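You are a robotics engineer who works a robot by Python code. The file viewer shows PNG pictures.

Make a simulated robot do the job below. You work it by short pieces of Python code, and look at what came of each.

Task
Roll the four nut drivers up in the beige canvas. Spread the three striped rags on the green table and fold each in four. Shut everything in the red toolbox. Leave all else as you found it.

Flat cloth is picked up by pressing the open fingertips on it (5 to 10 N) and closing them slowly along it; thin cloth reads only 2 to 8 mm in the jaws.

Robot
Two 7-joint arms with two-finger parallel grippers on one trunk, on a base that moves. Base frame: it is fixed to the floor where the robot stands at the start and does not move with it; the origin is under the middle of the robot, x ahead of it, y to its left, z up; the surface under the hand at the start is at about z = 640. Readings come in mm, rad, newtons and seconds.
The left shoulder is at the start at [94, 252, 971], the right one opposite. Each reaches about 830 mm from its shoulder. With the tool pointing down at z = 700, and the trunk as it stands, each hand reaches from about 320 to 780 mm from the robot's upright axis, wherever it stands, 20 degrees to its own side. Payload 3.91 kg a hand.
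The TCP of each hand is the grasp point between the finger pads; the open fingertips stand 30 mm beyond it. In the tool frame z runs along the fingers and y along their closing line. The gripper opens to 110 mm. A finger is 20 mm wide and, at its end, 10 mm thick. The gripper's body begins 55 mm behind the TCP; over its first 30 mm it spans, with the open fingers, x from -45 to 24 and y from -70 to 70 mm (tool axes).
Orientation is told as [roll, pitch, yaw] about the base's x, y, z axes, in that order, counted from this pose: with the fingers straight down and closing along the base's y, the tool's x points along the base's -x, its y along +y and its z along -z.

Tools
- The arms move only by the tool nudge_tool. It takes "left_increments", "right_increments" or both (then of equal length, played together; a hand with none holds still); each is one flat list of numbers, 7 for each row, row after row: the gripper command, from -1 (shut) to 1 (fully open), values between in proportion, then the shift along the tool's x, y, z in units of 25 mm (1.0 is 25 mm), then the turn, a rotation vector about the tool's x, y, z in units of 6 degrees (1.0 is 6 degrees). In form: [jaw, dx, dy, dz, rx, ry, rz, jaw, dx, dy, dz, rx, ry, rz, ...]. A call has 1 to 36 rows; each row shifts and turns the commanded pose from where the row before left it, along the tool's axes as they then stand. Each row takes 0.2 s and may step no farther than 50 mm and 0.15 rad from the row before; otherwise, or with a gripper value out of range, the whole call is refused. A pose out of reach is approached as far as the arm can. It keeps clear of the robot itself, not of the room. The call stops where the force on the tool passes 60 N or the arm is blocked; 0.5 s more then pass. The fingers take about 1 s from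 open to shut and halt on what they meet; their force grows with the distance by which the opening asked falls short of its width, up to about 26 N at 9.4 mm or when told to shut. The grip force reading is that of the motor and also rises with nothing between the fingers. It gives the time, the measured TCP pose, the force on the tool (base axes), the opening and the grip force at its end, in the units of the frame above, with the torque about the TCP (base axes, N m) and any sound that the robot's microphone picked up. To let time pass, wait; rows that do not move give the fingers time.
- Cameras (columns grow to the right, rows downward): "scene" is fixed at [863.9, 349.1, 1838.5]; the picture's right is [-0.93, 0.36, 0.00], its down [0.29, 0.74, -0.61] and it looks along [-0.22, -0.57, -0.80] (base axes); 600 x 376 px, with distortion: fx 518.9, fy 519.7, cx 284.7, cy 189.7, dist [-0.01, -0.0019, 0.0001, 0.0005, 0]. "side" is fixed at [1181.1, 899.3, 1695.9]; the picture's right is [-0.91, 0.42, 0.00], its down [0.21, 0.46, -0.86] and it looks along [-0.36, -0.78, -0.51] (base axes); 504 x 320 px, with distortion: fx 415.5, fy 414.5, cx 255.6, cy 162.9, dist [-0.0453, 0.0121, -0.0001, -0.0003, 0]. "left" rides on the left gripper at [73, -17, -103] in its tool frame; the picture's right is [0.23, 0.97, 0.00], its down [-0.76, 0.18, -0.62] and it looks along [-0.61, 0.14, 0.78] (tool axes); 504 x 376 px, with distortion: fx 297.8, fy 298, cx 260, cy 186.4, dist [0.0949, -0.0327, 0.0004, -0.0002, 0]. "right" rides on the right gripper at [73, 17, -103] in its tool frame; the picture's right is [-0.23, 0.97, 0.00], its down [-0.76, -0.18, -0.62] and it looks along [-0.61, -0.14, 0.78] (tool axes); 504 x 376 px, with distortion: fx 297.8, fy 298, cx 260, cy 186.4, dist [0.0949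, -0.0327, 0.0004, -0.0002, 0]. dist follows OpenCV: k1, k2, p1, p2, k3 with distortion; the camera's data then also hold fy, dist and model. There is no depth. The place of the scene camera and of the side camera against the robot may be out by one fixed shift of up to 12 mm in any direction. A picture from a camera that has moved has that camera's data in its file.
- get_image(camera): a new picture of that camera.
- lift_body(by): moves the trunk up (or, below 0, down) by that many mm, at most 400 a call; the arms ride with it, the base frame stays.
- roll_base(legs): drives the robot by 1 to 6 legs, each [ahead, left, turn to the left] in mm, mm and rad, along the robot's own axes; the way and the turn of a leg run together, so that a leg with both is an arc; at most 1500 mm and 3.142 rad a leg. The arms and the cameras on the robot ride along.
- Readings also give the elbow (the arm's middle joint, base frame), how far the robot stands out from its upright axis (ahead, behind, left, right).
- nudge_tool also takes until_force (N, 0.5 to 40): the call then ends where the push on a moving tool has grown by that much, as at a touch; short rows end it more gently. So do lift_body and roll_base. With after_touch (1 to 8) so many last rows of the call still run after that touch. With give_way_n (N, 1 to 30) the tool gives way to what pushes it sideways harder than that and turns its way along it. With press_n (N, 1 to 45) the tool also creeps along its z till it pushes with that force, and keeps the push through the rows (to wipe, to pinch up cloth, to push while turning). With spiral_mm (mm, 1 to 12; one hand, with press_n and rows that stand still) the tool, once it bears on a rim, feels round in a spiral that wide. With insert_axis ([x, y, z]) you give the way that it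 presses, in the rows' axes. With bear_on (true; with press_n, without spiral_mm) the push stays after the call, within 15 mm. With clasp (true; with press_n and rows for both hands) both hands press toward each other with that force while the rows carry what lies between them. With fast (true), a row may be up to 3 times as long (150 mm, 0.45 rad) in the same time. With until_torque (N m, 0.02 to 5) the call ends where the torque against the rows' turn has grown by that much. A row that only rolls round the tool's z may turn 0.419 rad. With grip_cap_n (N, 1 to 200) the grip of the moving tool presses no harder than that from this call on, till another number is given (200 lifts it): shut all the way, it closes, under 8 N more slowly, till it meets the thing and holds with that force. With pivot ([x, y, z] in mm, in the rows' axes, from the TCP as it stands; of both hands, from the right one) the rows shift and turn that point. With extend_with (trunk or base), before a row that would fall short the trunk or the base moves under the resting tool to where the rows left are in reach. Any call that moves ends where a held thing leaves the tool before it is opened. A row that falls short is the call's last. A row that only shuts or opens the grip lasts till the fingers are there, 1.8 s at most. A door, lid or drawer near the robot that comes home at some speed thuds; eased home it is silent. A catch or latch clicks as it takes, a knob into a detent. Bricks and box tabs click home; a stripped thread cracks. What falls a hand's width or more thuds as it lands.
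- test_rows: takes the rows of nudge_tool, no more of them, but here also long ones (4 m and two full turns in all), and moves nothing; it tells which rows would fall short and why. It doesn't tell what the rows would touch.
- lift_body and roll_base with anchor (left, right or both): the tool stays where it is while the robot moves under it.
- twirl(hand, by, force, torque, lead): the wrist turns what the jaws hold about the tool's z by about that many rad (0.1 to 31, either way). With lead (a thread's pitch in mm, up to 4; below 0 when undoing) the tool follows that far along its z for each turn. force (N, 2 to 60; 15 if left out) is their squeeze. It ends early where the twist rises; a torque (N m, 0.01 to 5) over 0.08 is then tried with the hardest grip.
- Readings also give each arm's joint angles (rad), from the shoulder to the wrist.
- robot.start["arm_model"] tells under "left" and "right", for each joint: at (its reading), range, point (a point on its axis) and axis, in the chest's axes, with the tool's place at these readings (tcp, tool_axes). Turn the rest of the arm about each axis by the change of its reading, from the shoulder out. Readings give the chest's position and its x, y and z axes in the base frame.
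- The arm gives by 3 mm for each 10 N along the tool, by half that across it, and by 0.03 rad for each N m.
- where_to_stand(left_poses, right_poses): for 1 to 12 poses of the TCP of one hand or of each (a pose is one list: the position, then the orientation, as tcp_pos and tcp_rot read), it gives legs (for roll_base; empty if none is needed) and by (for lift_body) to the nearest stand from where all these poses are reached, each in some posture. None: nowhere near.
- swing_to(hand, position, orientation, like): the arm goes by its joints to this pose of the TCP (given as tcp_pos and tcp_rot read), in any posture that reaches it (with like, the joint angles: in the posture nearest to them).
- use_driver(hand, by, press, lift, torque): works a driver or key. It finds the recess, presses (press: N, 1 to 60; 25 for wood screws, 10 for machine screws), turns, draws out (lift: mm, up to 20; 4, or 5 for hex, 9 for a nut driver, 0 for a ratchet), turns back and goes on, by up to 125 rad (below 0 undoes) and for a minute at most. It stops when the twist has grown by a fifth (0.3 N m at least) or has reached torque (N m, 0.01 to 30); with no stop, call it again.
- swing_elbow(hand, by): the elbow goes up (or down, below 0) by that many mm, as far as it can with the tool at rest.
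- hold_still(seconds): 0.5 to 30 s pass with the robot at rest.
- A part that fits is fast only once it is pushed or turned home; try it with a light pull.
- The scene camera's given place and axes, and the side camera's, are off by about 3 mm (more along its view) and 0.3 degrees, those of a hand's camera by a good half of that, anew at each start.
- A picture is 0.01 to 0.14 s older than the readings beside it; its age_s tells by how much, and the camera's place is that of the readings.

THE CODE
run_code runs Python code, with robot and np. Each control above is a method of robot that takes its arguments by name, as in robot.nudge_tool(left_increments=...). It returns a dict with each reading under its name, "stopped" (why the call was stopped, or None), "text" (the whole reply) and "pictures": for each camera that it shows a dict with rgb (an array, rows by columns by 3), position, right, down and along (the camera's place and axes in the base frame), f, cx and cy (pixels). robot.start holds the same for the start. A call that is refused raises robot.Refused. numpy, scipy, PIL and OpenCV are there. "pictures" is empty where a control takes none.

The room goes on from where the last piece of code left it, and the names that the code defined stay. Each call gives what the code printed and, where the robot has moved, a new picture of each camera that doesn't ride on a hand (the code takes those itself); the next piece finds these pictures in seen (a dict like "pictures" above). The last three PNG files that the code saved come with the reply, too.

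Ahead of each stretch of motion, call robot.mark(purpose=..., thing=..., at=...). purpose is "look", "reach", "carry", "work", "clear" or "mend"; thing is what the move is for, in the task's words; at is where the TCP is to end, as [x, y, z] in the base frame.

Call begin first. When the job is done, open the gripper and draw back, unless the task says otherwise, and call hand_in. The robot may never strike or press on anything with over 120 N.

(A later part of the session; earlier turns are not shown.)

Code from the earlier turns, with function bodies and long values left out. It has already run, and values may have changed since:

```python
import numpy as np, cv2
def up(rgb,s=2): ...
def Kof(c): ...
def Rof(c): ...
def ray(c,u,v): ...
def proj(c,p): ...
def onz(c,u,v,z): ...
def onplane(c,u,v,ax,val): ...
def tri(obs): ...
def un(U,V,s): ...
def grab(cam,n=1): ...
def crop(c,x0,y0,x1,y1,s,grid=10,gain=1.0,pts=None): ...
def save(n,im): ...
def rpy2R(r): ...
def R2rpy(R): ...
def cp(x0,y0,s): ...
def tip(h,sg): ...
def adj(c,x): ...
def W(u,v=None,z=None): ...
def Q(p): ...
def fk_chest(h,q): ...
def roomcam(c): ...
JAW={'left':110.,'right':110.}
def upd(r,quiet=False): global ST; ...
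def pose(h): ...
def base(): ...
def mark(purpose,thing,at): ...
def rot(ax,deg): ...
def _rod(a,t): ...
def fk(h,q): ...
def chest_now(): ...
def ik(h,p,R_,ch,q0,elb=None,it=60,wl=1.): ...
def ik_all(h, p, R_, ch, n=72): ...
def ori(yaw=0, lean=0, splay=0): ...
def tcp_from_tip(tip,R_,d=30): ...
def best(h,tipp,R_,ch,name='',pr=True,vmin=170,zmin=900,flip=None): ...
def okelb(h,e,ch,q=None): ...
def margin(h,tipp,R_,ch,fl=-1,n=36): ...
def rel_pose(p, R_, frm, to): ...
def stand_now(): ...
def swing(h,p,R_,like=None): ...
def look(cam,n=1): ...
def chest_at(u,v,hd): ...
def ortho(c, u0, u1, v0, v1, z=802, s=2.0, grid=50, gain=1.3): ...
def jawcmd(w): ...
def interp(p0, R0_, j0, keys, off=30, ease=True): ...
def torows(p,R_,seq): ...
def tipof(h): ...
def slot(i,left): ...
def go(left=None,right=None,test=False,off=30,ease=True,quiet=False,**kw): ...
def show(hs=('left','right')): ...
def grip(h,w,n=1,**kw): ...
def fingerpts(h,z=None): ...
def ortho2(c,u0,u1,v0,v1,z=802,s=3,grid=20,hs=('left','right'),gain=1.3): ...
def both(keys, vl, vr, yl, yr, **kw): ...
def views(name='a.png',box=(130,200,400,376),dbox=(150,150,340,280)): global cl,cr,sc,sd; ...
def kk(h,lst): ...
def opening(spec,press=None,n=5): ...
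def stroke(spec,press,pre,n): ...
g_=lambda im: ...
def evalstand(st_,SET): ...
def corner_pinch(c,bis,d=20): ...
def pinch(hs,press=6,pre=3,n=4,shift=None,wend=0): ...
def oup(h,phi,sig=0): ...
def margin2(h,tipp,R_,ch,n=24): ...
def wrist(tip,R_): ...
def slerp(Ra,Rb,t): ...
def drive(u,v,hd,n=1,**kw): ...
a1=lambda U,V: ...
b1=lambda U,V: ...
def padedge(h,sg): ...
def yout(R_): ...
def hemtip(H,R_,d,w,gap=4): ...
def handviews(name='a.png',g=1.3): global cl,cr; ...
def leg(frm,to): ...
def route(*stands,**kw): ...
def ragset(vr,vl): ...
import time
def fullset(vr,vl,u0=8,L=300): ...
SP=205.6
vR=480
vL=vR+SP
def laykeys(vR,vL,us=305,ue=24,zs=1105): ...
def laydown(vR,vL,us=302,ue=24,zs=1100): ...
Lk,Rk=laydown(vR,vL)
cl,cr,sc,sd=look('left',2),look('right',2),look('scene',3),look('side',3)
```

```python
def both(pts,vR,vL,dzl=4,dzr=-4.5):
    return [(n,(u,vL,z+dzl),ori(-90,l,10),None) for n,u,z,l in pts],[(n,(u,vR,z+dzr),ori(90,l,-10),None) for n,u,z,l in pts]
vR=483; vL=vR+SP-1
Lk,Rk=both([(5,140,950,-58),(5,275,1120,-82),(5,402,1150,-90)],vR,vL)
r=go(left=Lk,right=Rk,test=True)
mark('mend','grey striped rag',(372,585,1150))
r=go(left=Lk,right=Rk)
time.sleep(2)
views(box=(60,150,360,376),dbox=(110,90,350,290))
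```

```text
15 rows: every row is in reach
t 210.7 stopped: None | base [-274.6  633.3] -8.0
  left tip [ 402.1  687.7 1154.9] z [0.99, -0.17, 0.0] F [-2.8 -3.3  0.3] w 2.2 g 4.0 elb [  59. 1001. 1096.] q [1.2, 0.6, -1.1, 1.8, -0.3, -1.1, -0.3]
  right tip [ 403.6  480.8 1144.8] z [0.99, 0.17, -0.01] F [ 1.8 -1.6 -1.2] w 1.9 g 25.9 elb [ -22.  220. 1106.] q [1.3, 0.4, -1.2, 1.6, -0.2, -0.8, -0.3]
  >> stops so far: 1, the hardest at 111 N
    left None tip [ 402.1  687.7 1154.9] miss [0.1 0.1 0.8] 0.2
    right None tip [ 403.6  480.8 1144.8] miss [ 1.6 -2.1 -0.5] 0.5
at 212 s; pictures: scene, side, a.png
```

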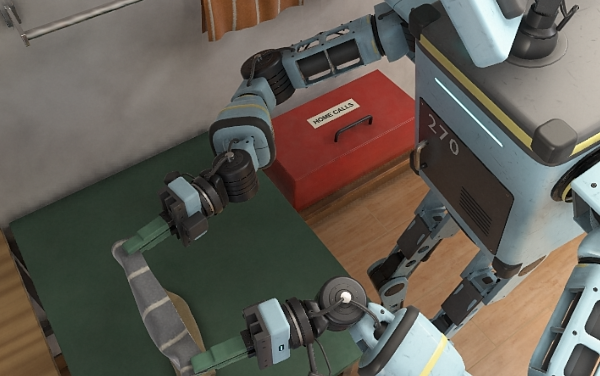

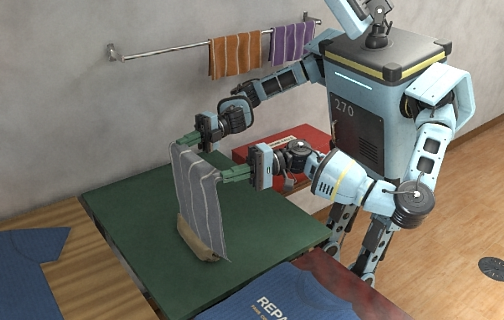

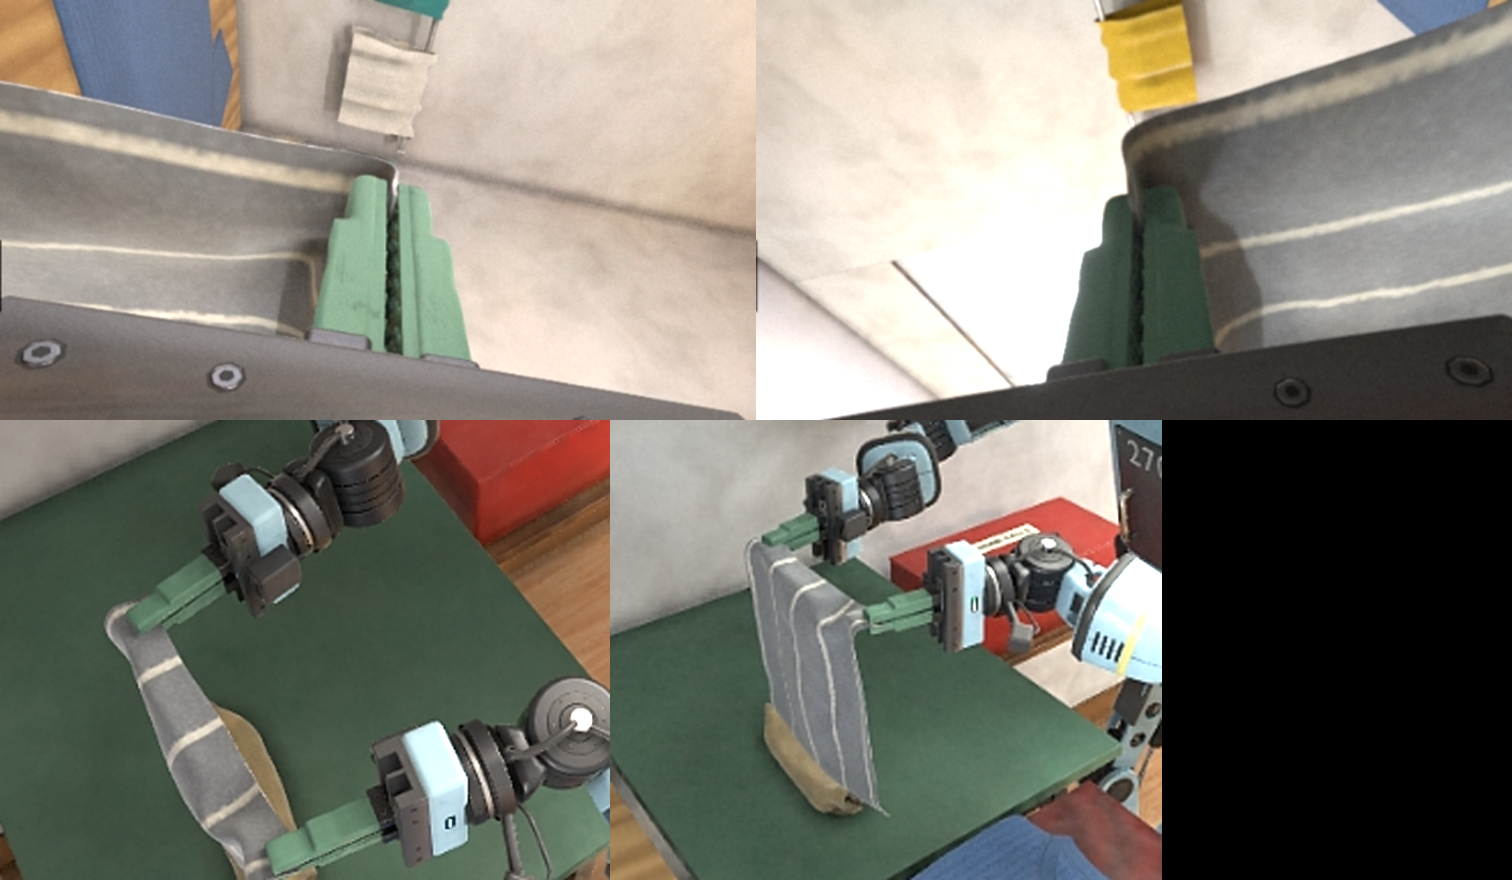

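```python
sd=look('side',4); sc=look('scene',3)
pts=[(415,706,850),(415,706,870),(380,706,850),(415,450,850),(415,450,870),(380,450,850)]
save('a.png',np.hstack([crop(sd,160,130,260,280,6,grid=10,gain=1.4,pts=pts),crop(sc,100,226,240,376,6,grid=10,gain=1.4,pts=pts)]))
print(proj(sd,pts).round(1))
```

```text
[[224.1 273.1]
 [223.8 267.9]
 [234.4 267.6]
 [179.1 226. ]
 [178.5 221.1]
 [188.8 221.8]]
at 212 s; pictures: a.png
```

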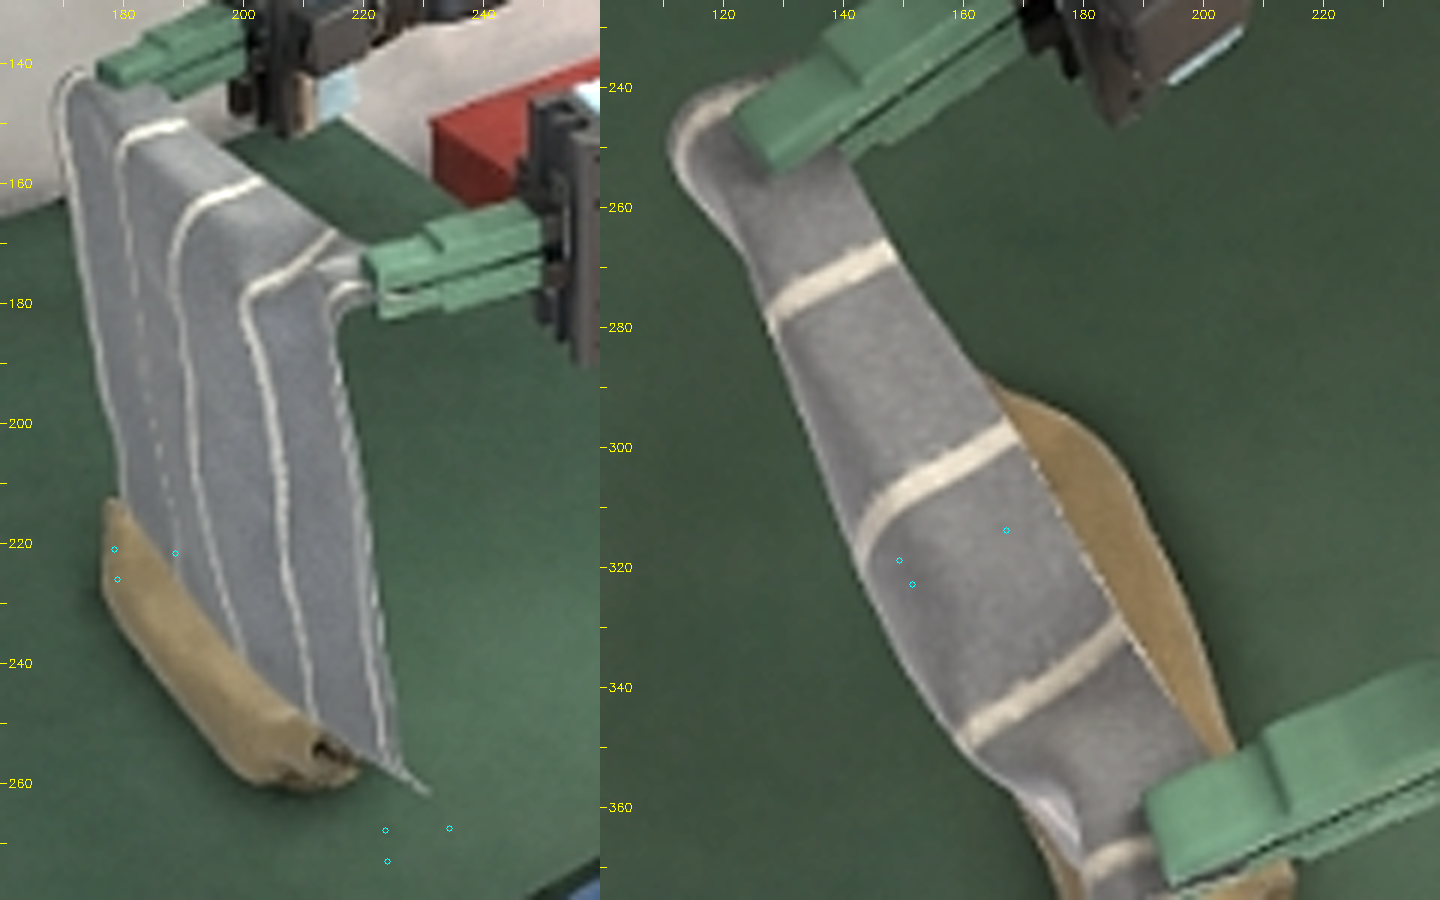

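```python
Lk,Rk=both([(3,425,1105,-88),(3,365,1025,-76),(4,240,900,-55),(3,130,838,-43),(5,25,813,-35)],vR,vL)
r=go(left=Lk,right=Rk,test=True)
mark('work','grey striped rag',(8,585,837))
r=go(left=Lk,right=Rk)
time.sleep(1)
cl,cr,sc,sd=look('left'),look('right'),look('scene',2),look('side',2)
save('a.png',np.hstack([ortho2(c,-30,440,420,740,z=802,s=2,grid=50) for c in(sc,sd)]))
save('b.png',np.hstack([crop(sc,170,276,270,376,7,grid=10,gain=1.5),crop(sd,190,180,290,280,7,grid=10,gain=1.5)]))
```

```text
18 rows: every row is in reach
t 216.3 stopped: None | base [-274.6  633.3] -8.0
  left tip [ 25.1 687.8 816.6] z [0.56, -0.18, -0.81] F [-3.5 -3.9  0. ] w 2.2 g 4.7 elb [ -88. 1034.  973.] q [0.6, 0.6, -1.4, 2.3, -0.2, -1.6, -0.0]
  right tip [ 25.8 483.  807. ] z [0.57, 0.17, -0.8] F [ 2.5 -2.9 -1.7] w 1.9 g 26.1 elb [-178.  149. 1017.] q [0.8, 0.8, -1.5, 2.3, 0.0, -1.3, -0.2]
  >> stops so far: 1, the hardest at 111 N
    left None tip [ 25.1 687.8 816.6] miss [ 0.1  0.3 -0.4] 0.1
    right None tip [ 25.8 483.  807. ] miss [ 0.7  0.1 -1.6] 0.5
at 216 s; pictures: scene, side, a.png, b.png
```

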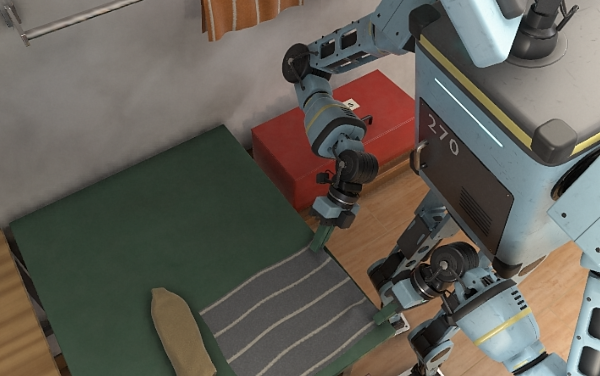

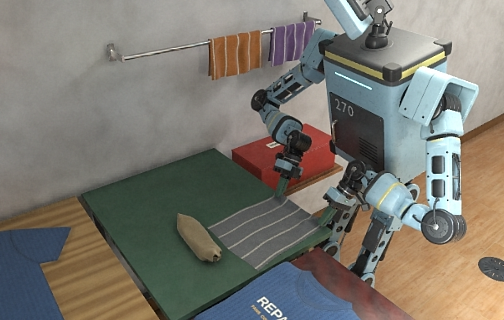

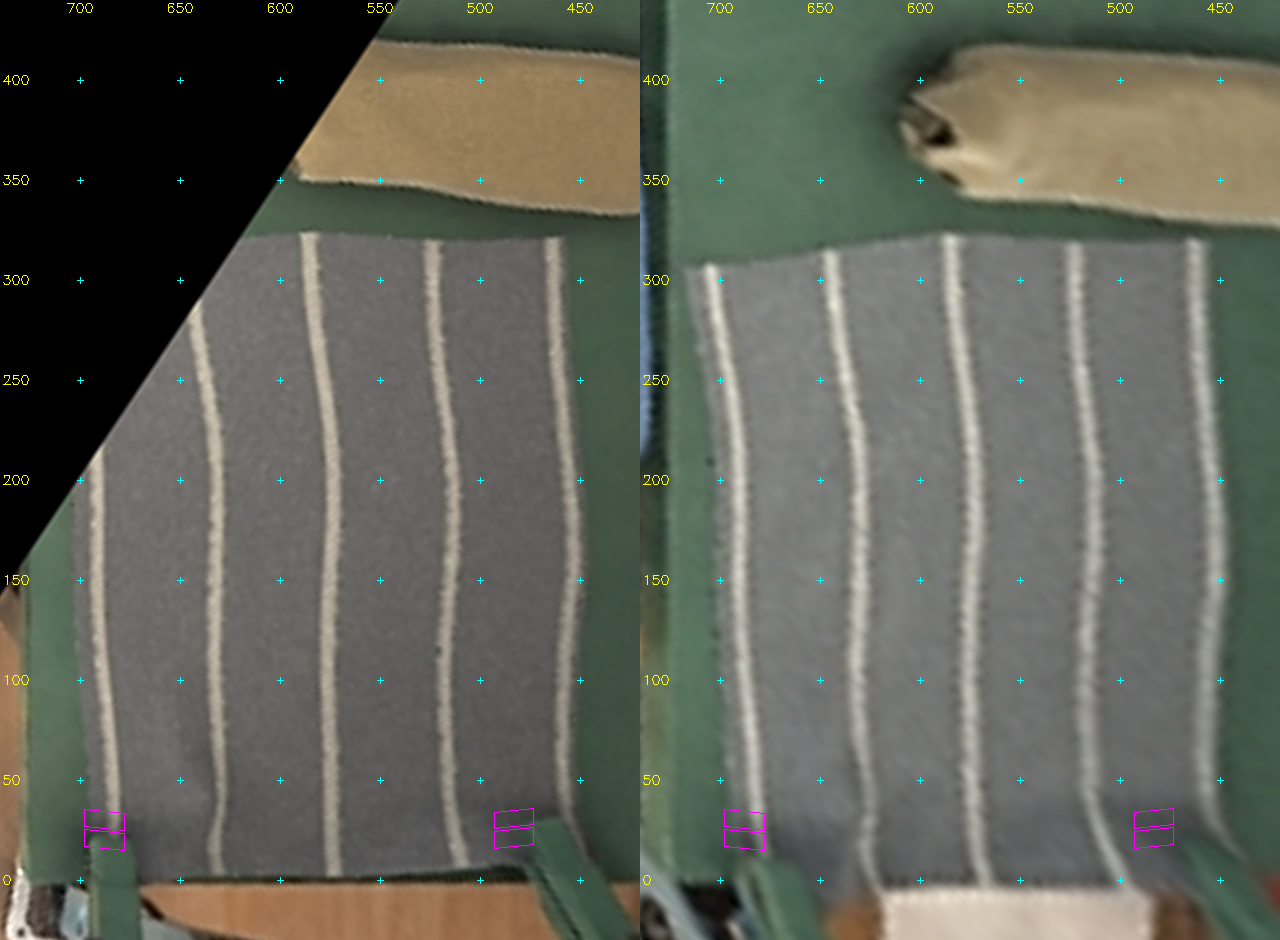

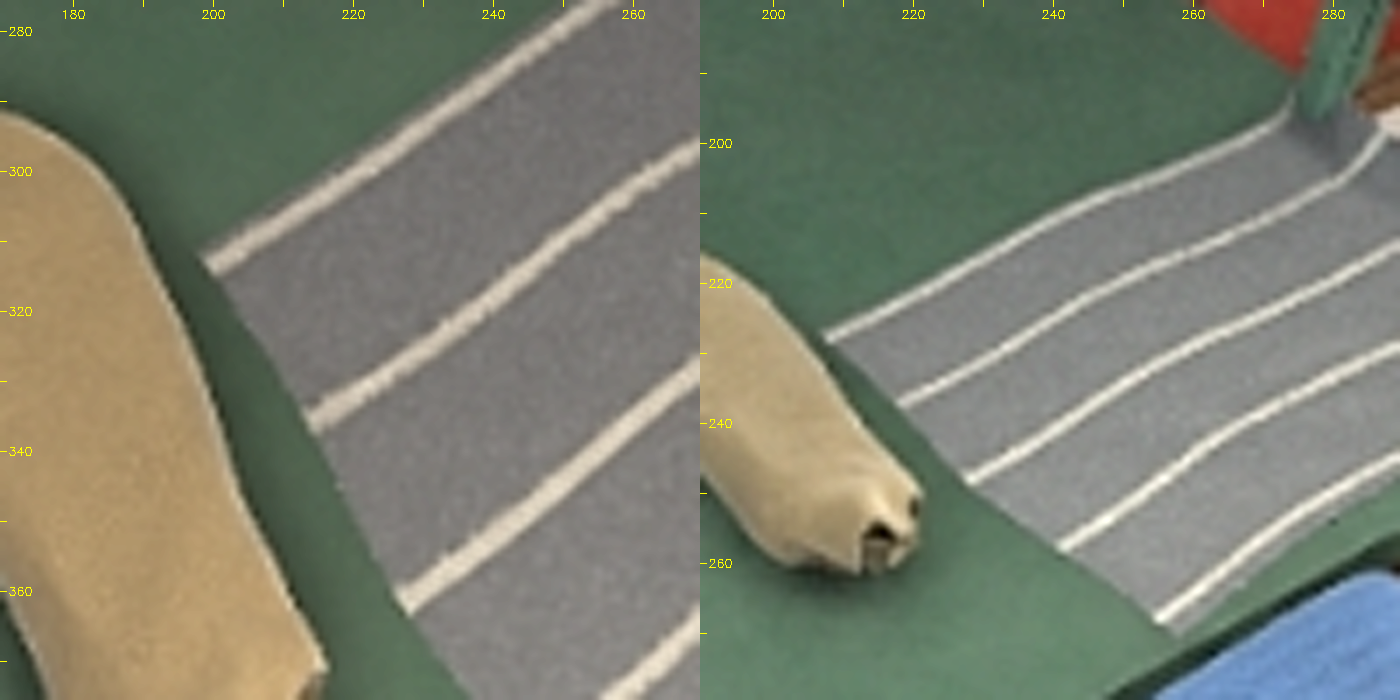

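```python
def bis_pt(c,b,d): 
    b=np.array(b,float); b/=np.linalg.norm(b); return np.array(c[:2],float)+d*b
pR=bis_pt((321,461),(-1,1),26); pL=bis_pt((307,715),(-.61,-.79),26)
tl,tr=tipof('left'),tipof('right')
Lk=[(3,tl+(-4,0,13),None,38),(2,tl+(-10,2,46),ori(-88,-28,9),40),(4,(160,690,885),ori(-64,-12,5),36),(5,(*pL,835),ori(-40),33)]
Rk=[(3,tr+(-4,0,13),None,38),(2,tr+(-10,-2,46),ori(88,-28,-9),40),(4,(160,481,877),ori(66,-12,-5),36),(5,(*pR,826),ori(45),33)]
r=go(left=Lk,right=Rk,test=True)
if 'every row' in r['text']:
    mark('reach','far corners of the grey striped rag',(295,587,860))
    r=go(left=Lk,right=Rk)
    time.sleep(1.5)
    cl,cr,sc,sd=look('left',2),look('right',2),look('scene',2),look('side',2)
    save('a.png',np.hstack([ortho2(cl,230,370,630,770,z=806,s=5,grid=20,hs=('left',)),ortho2(cr,240,380,400,540,z=797,s=5,grid=20,hs=('right',))]))
    save('b.png',np.hstack([ortho2(c,-30,380,420,740,z=802,s=2,grid=50) for c in(sc,sd)]))
```

```text
15 rows: every row is in reach
t 220.2 stopped: None | base [-274.6  633.3] -8.0
  left tip [291.3 695.6 835.3] z [0.0, -0.0, -1.0] F [-2.2 -4.6  0.9] w 31.8 g 0.0 elb [  46.  882. 1032.] q [1.1, 0.2, -0.8, 1.2, 0.7, -1.7, 0.0]
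  right tip [303.3 479.9 824.5] z [-0.0, -0.0, -1.0] F [ 1.6 -3.  -1.5] w 32.2 g 0.0 elb [  20.  377. 1104.] q [1.3, -0.1, -1.1, 0.6, 0.9, -1.4, -0.4]
  >> stops so far: 1, the hardest at 111 N
    left None tip [291.3 695.6 835.3] miss [0.1 1.2 0.3] 0.2
    right None tip [303.3 479.9 824.5] miss [ 0.8  0.6 -1.5] 0.2
at 220 s; pictures: scene, side, a.png, b.png
```

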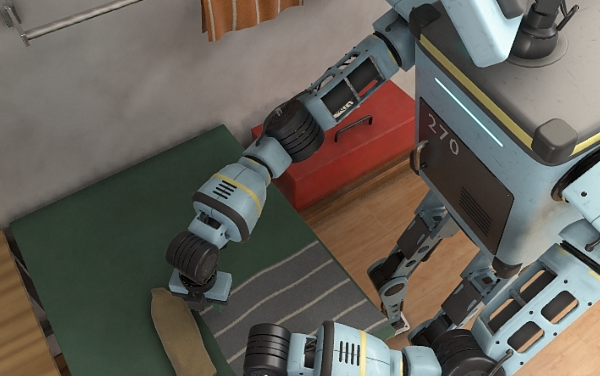

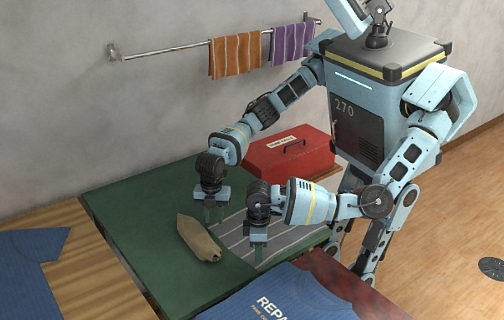

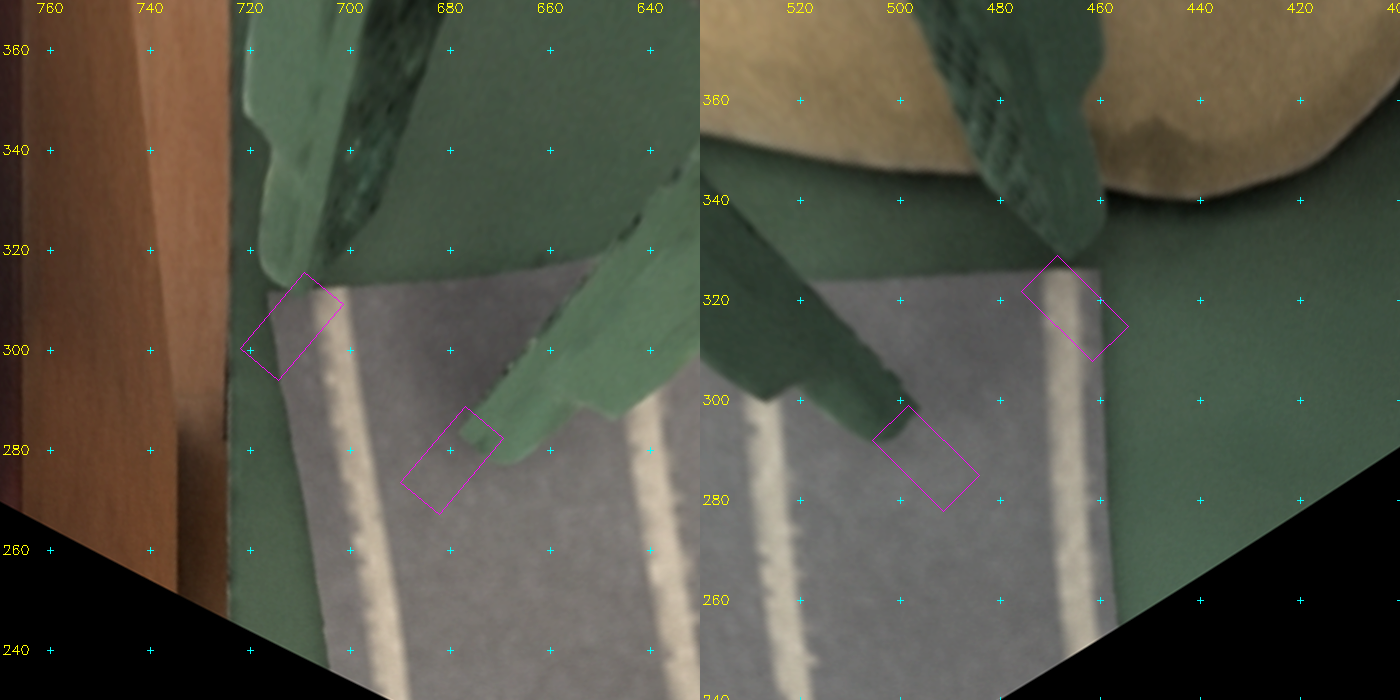

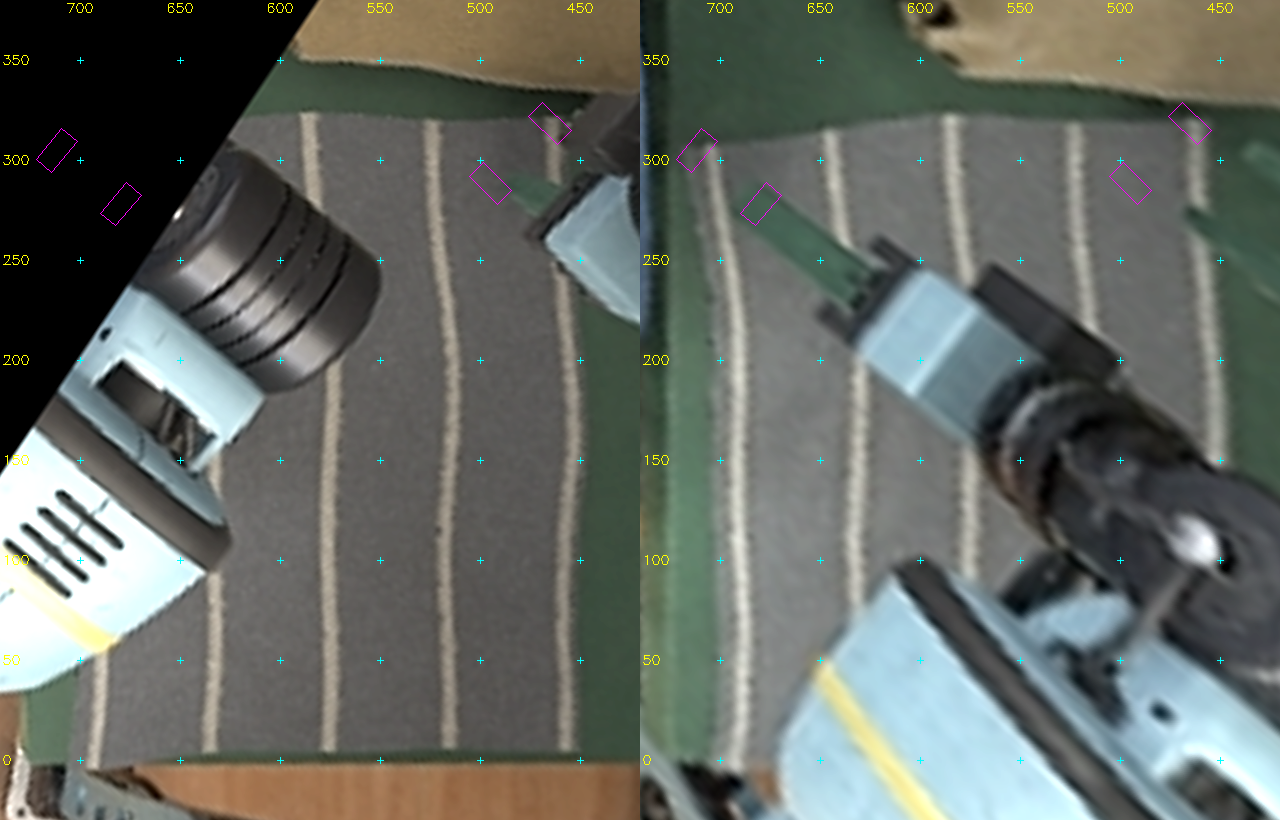

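```python
bL=np.array([-.643,-.766,0]); bR=np.array([-.707,.707,0])
pL=bis_pt((311.5,716),bL[:2],24); pR=bis_pt((326,460.3),bR[:2],25)
r=go(left=[(3,(*pL,808),ori(-40),33)],right=[(3,(*pR,799.5),ori(45),33)])
r=pinch(['left','right'],press=6,pre=2,n=4,shift={'left':15*bL,'right':15*bR})
handviews('a.png')
```

```text
t 221.3 stopped: None | base [-274.7  633.2] -8.0
  left tip [295.7 696.7 808.5] z [0.0, 0.0, -1.0] F [-2.3 -4.5  1. ] w 31.8 g 0.1 elb [  45.  877. 1029.] q [1.1, 0.2, -0.8, 1.1, 0.6, -1.6, -0.0]
  right tip [308.6 477.2 799.2] z [0.0, 0.0, -1.0] F [ 1.5 -3.2 -1.6] w 32.2 g 0.1 elb [  22.  416. 1117.] q [1.4, -0.2, -1.1, 0.3, 0.9, -1.3, -0.5]
  >> stops so far: 1, the hardest at 111 N
    left None tip [295.7 696.7 808.5] miss [-0.5 -0.9  0.5] 0.2
    right None tip [308.6 477.2 799.2] miss [ 0.3 -0.9 -0.3] 0.2
t 222.1 stopped: None | base [-274.7  633.2] -8.0
  left tip [294.9 697.5 804.9] z [0.0, 0.0, -1.0] F [-2.  -4.6  1.4] w 31.8 g 0.0 elb [  44.  876. 1028.] q [1.0, 0.2, -0.8, 1.1, 0.6, -1.6, -0.0]
  right tip [308.5 477.4 797. ] z [0.01, 0.0, -1.0] F [ 1.6 -3.2  6.6] w 32.2 g 0.4 elb [  22.  426. 1121.] q [1.4, -0.2, -1.1, 0.2, 0.9, -1.3, -0.5]
  >> right hand out of reach, approached as far as the arm can: row 2 (row 2: the arm is stretched; short by 0.0 mm and 0.0 rad) | stops so far: 1, the hardest at 111 N
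at 222 s; pictures: scene, side, a.png
```

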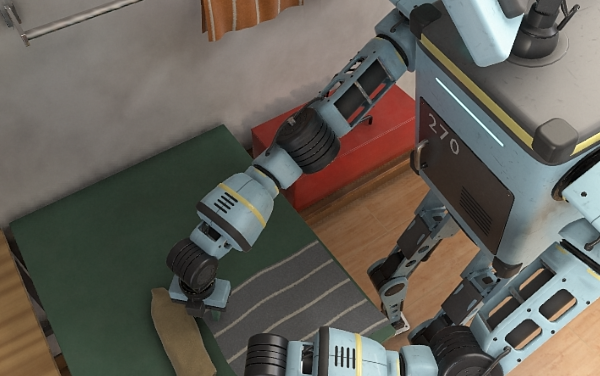

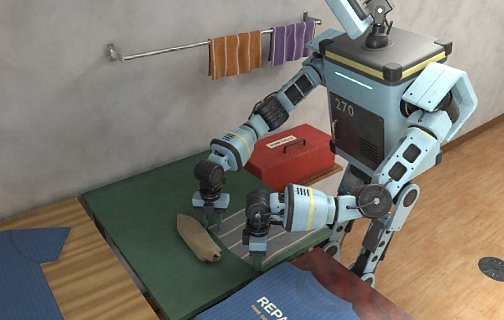

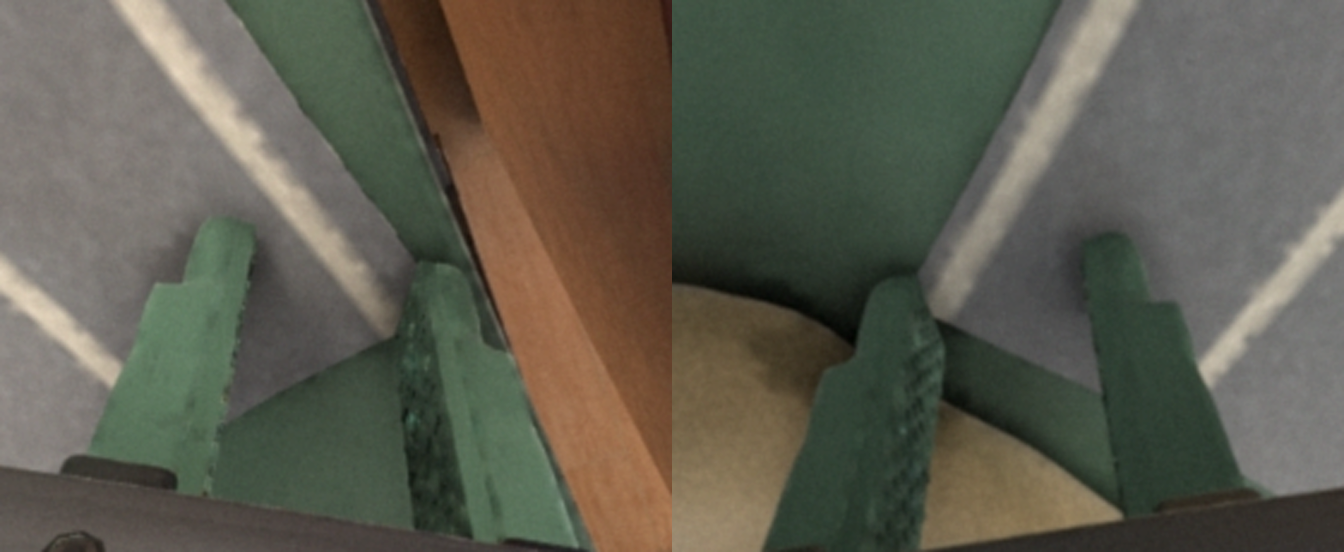

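```python
show(); print(JAW)
JAW['left']=JAW['right']=33
def pinchrows(h,pre,n,shift,preshift=(0,0,0),wend=0):
    p,R_=pose(h); w0=JAW[h]; dt=R_.T@np.array(shift,float)/25; d0=R_.T@np.array(preshift,float)/25
    rows=[jawcmd(w0),*(d0/max(pre,1)),0,0,0]*pre
    for i in range(n): rows+=[jawcmd(w0+(wend-w0)*(i+1)/n),*(dt/n),0,0,0]
    rows+=[jawcmd(wend),0,0,0,0,0,0]*2
    return [float(x) for x in rows]
aL=pinchrows('left',2,4,15*bL); aR=pinchrows('right',2,4,13.5*bR,preshift=(-2,1,0))
print(robot.test_rows(left_increments=aL,right_increments=aR)['text'])
handviews('a.png')
```

```text
t 222.1 stopped: None | base [-274.7  633.2] -8.0
  left tip [294.9 697.5 804.9] z [0.0, 0.0, -1.0] F [-2.  -4.6  1.4] w 31.8 g 0.0 elb [  44.  876. 1028.] q [1.0, 0.2, -0.8, 1.1, 0.6, -1.6, -0.0]
  right tip [308.5 477.4 797. ] z [0.01, 0.0, -1.0] F [ 1.6 -3.2  6.6] w 32.2 g 0.4 elb [  22.  426. 1121.] q [1.4, -0.2, -1.1, 0.2, 0.9, -1.3, -0.5]
  >> right hand out of reach, approached as far as the arm can: row 2 (row 2: the arm is stretched; short by 0.0 mm and 0.0 rad) | stops so far: 1, the hardest at 111 N
{'left': 0, 'right': 0}
every row is in reach
at 222 s; pictures: scene, side, a.png
```

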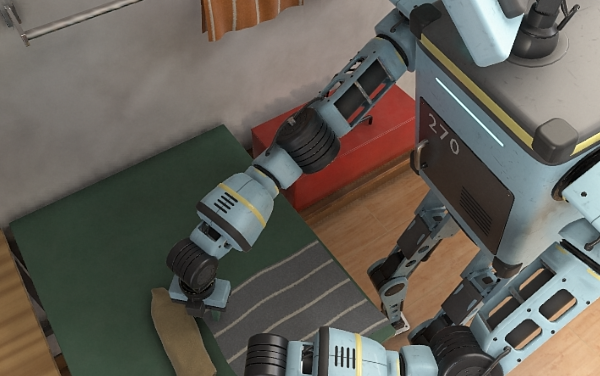

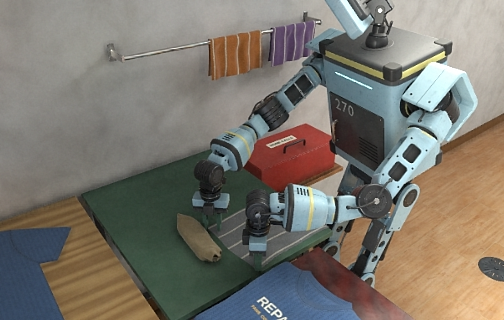

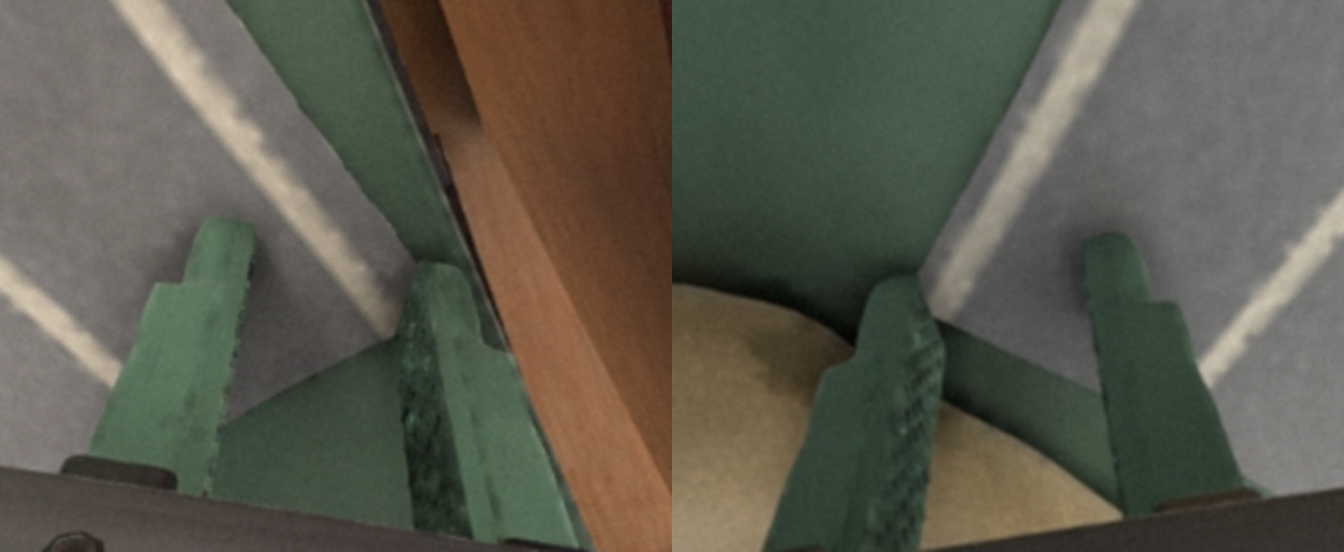

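```python
mark('reach','far corners of the grey striped rag',(291,587,831))
r=upd(robot.nudge_tool(left_increments=aL,right_increments=aR,press_n=6,grip_cap_n=200))
if 'out of reach' not in r['text']: JAW['left']=JAW['right']=0
handviews('a.png')
```

```text
t 223.9 stopped: None | base [-274.6  633.3] -8.0
  left tip [286.  686.2 804.8] z [0.0, 0.0, -1.0] F [-1.7 -3.5  5.2] w 2.6 g 17.9 elb [  40.  873. 1024.] q [1.0, 0.2, -0.8, 1.1, 0.6, -1.6, 0.0]
  right tip [297.1 487.9 796.6] z [0.0, -0.0, -1.0] F [ 3.5 -4.5  7.3] w 1.8 g 2.5 elb [  15.  392. 1096.] q [1.3, -0.1, -1.1, 0.5, 0.9, -1.4, -0.4]
  >> stops so far: 1, the hardest at 111 N
at 224 s; pictures: scene, side, a.png
```

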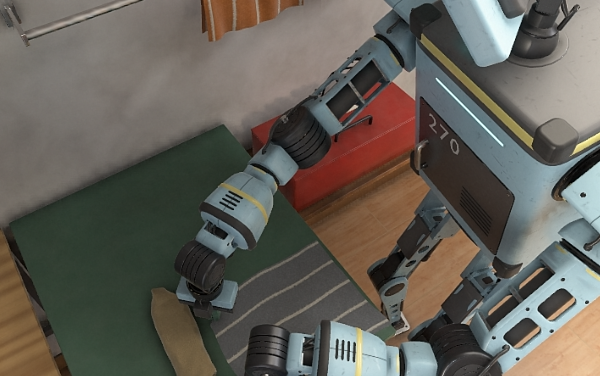

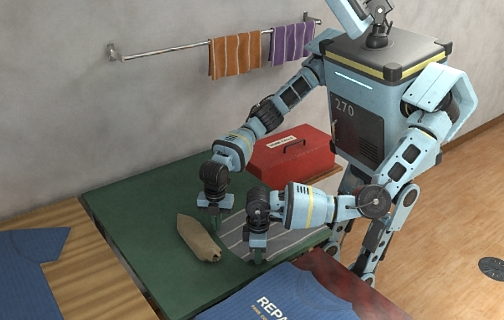

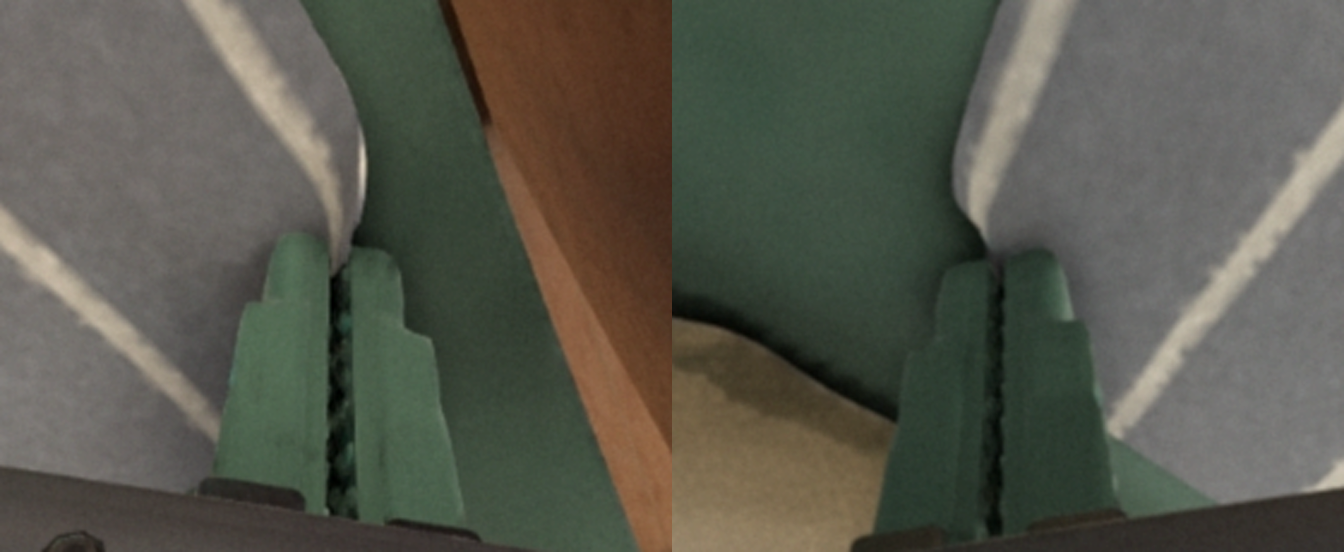

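```python
Lk=[(4,(252,684,860),ori(-62,-3),None),(4,(156,681,900),ori(-90,-8),None),(3,(76,679,868),ori(-110,-12),None),(4,(28,677,822),ori(-128,-15),None)]
Rk=[(4,(263,487,852),ori(66,-3),None),(4,(167,486,892),ori(90,-8),None),(3,(87,485,860),ori(110,-12),None),(4,(38,484,814),ori(128,-15),None)]
r=go(left=Lk,right=Rk,test=True)
mark('work','grey striped rag, first fold',(27,581,847))
r=go(left=Lk[:2],right=Rk[:2])
views(box=(130,180,430,376),dbox=(150,130,370,290))
```

```text
15 rows: every row is in reach
t 226.1 stopped: None | base [-274.6  633.3] -8.0
  left tip [156.4 680.4 899.3] z [0.13, 0.0, -0.99] F [-3.9 -5.1 -0.1] w 2.4 g 17.6 elb [  46.  971. 1053.] q [1.1, 0.5, -1.1, 1.9, 0.9, -1.8, -0.2]
  right tip [165.4 484.6 888.6] z [0.14, 0.0, -0.99] F [ 2.7 -3.1 -2. ] w 1.0 g 0.1 elb [ -39.  232. 1064.] q [1.2, 0.4, -1.2, 1.8, 0.9, -1.7, -0.5]
  >> stops so far: 1, the hardest at 111 N
    left None tip [156.4 680.4 899.3] miss [ 0.6 -0.7 -0.7] 0.4
    right None tip [165.4 484.6 888.6] miss [-1.5 -1.5 -3.4] 0.4
at 226 s; pictures: scene, side, a.png
```

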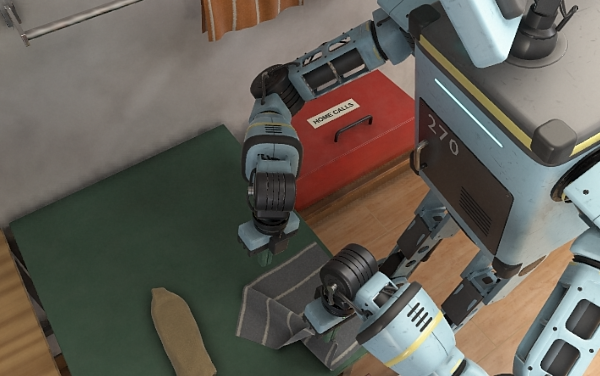

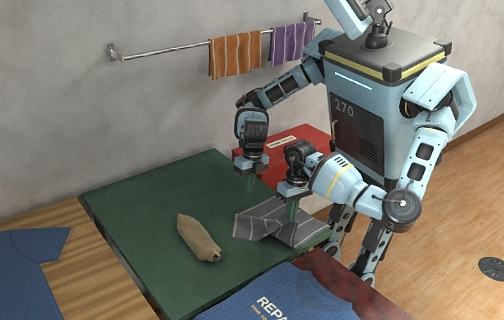

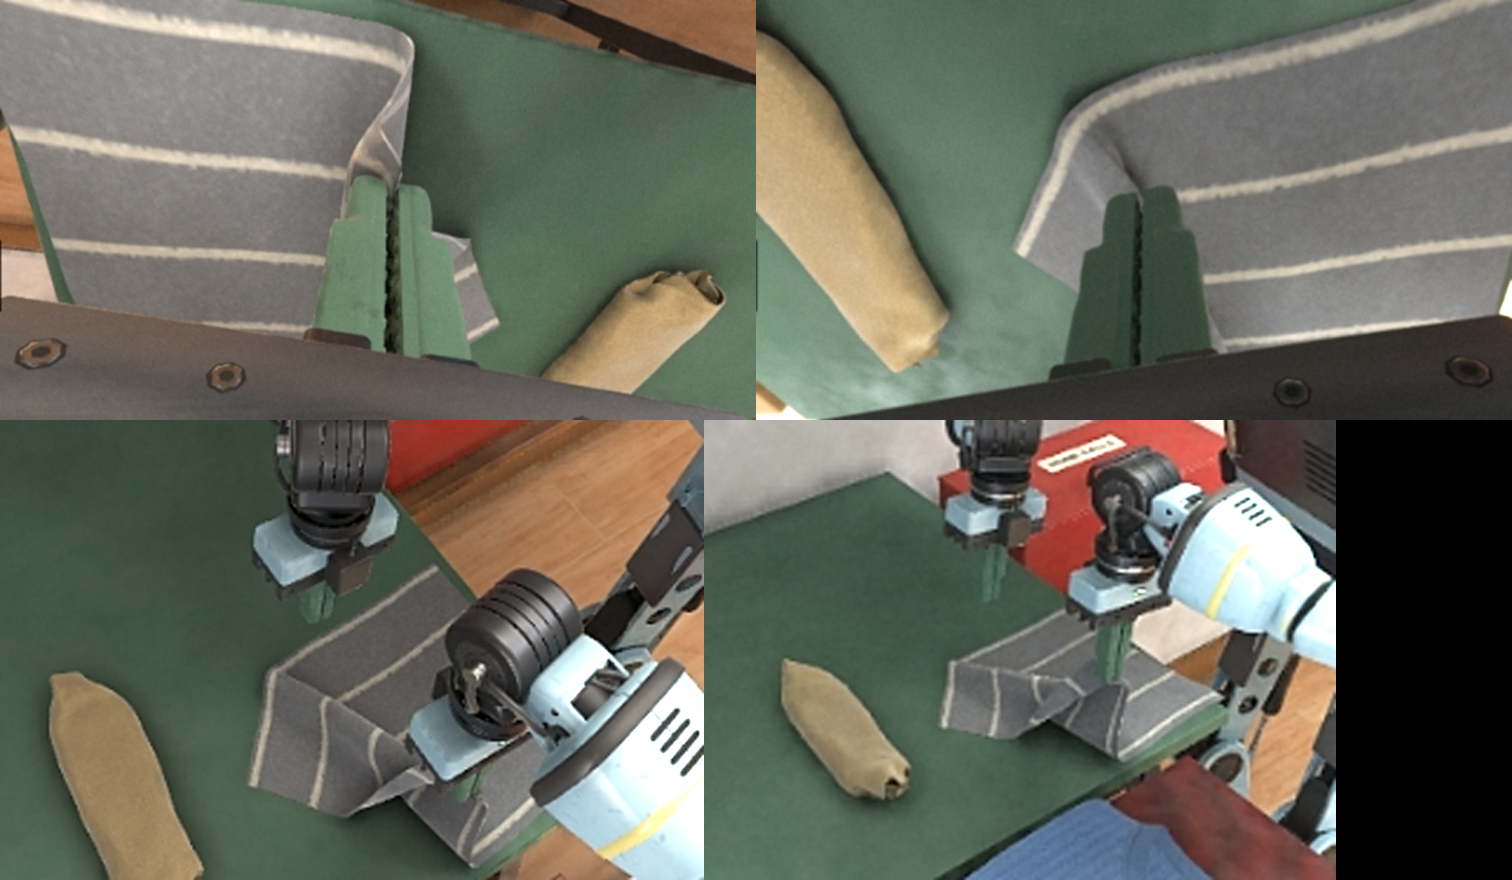

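```python
cl,cr,sc,sd=look('left',2),look('right',2),look('scene',3),look('side',3)
save('a.png',np.hstack([ortho2(sc,130,360,420,680,z=802,s=3,grid=20,hs=()),ortho2(cr,130,360,420,680,z=798,s=3,grid=20,hs=())]))
save('b.png',np.hstack([crop(sc,220,266,330,376,7,grid=10,gain=1.5),crop(sd,220,170,330,280,7,grid=10,gain=1.5)]))
```

```text
at 226 s; pictures: a.png, b.png
```

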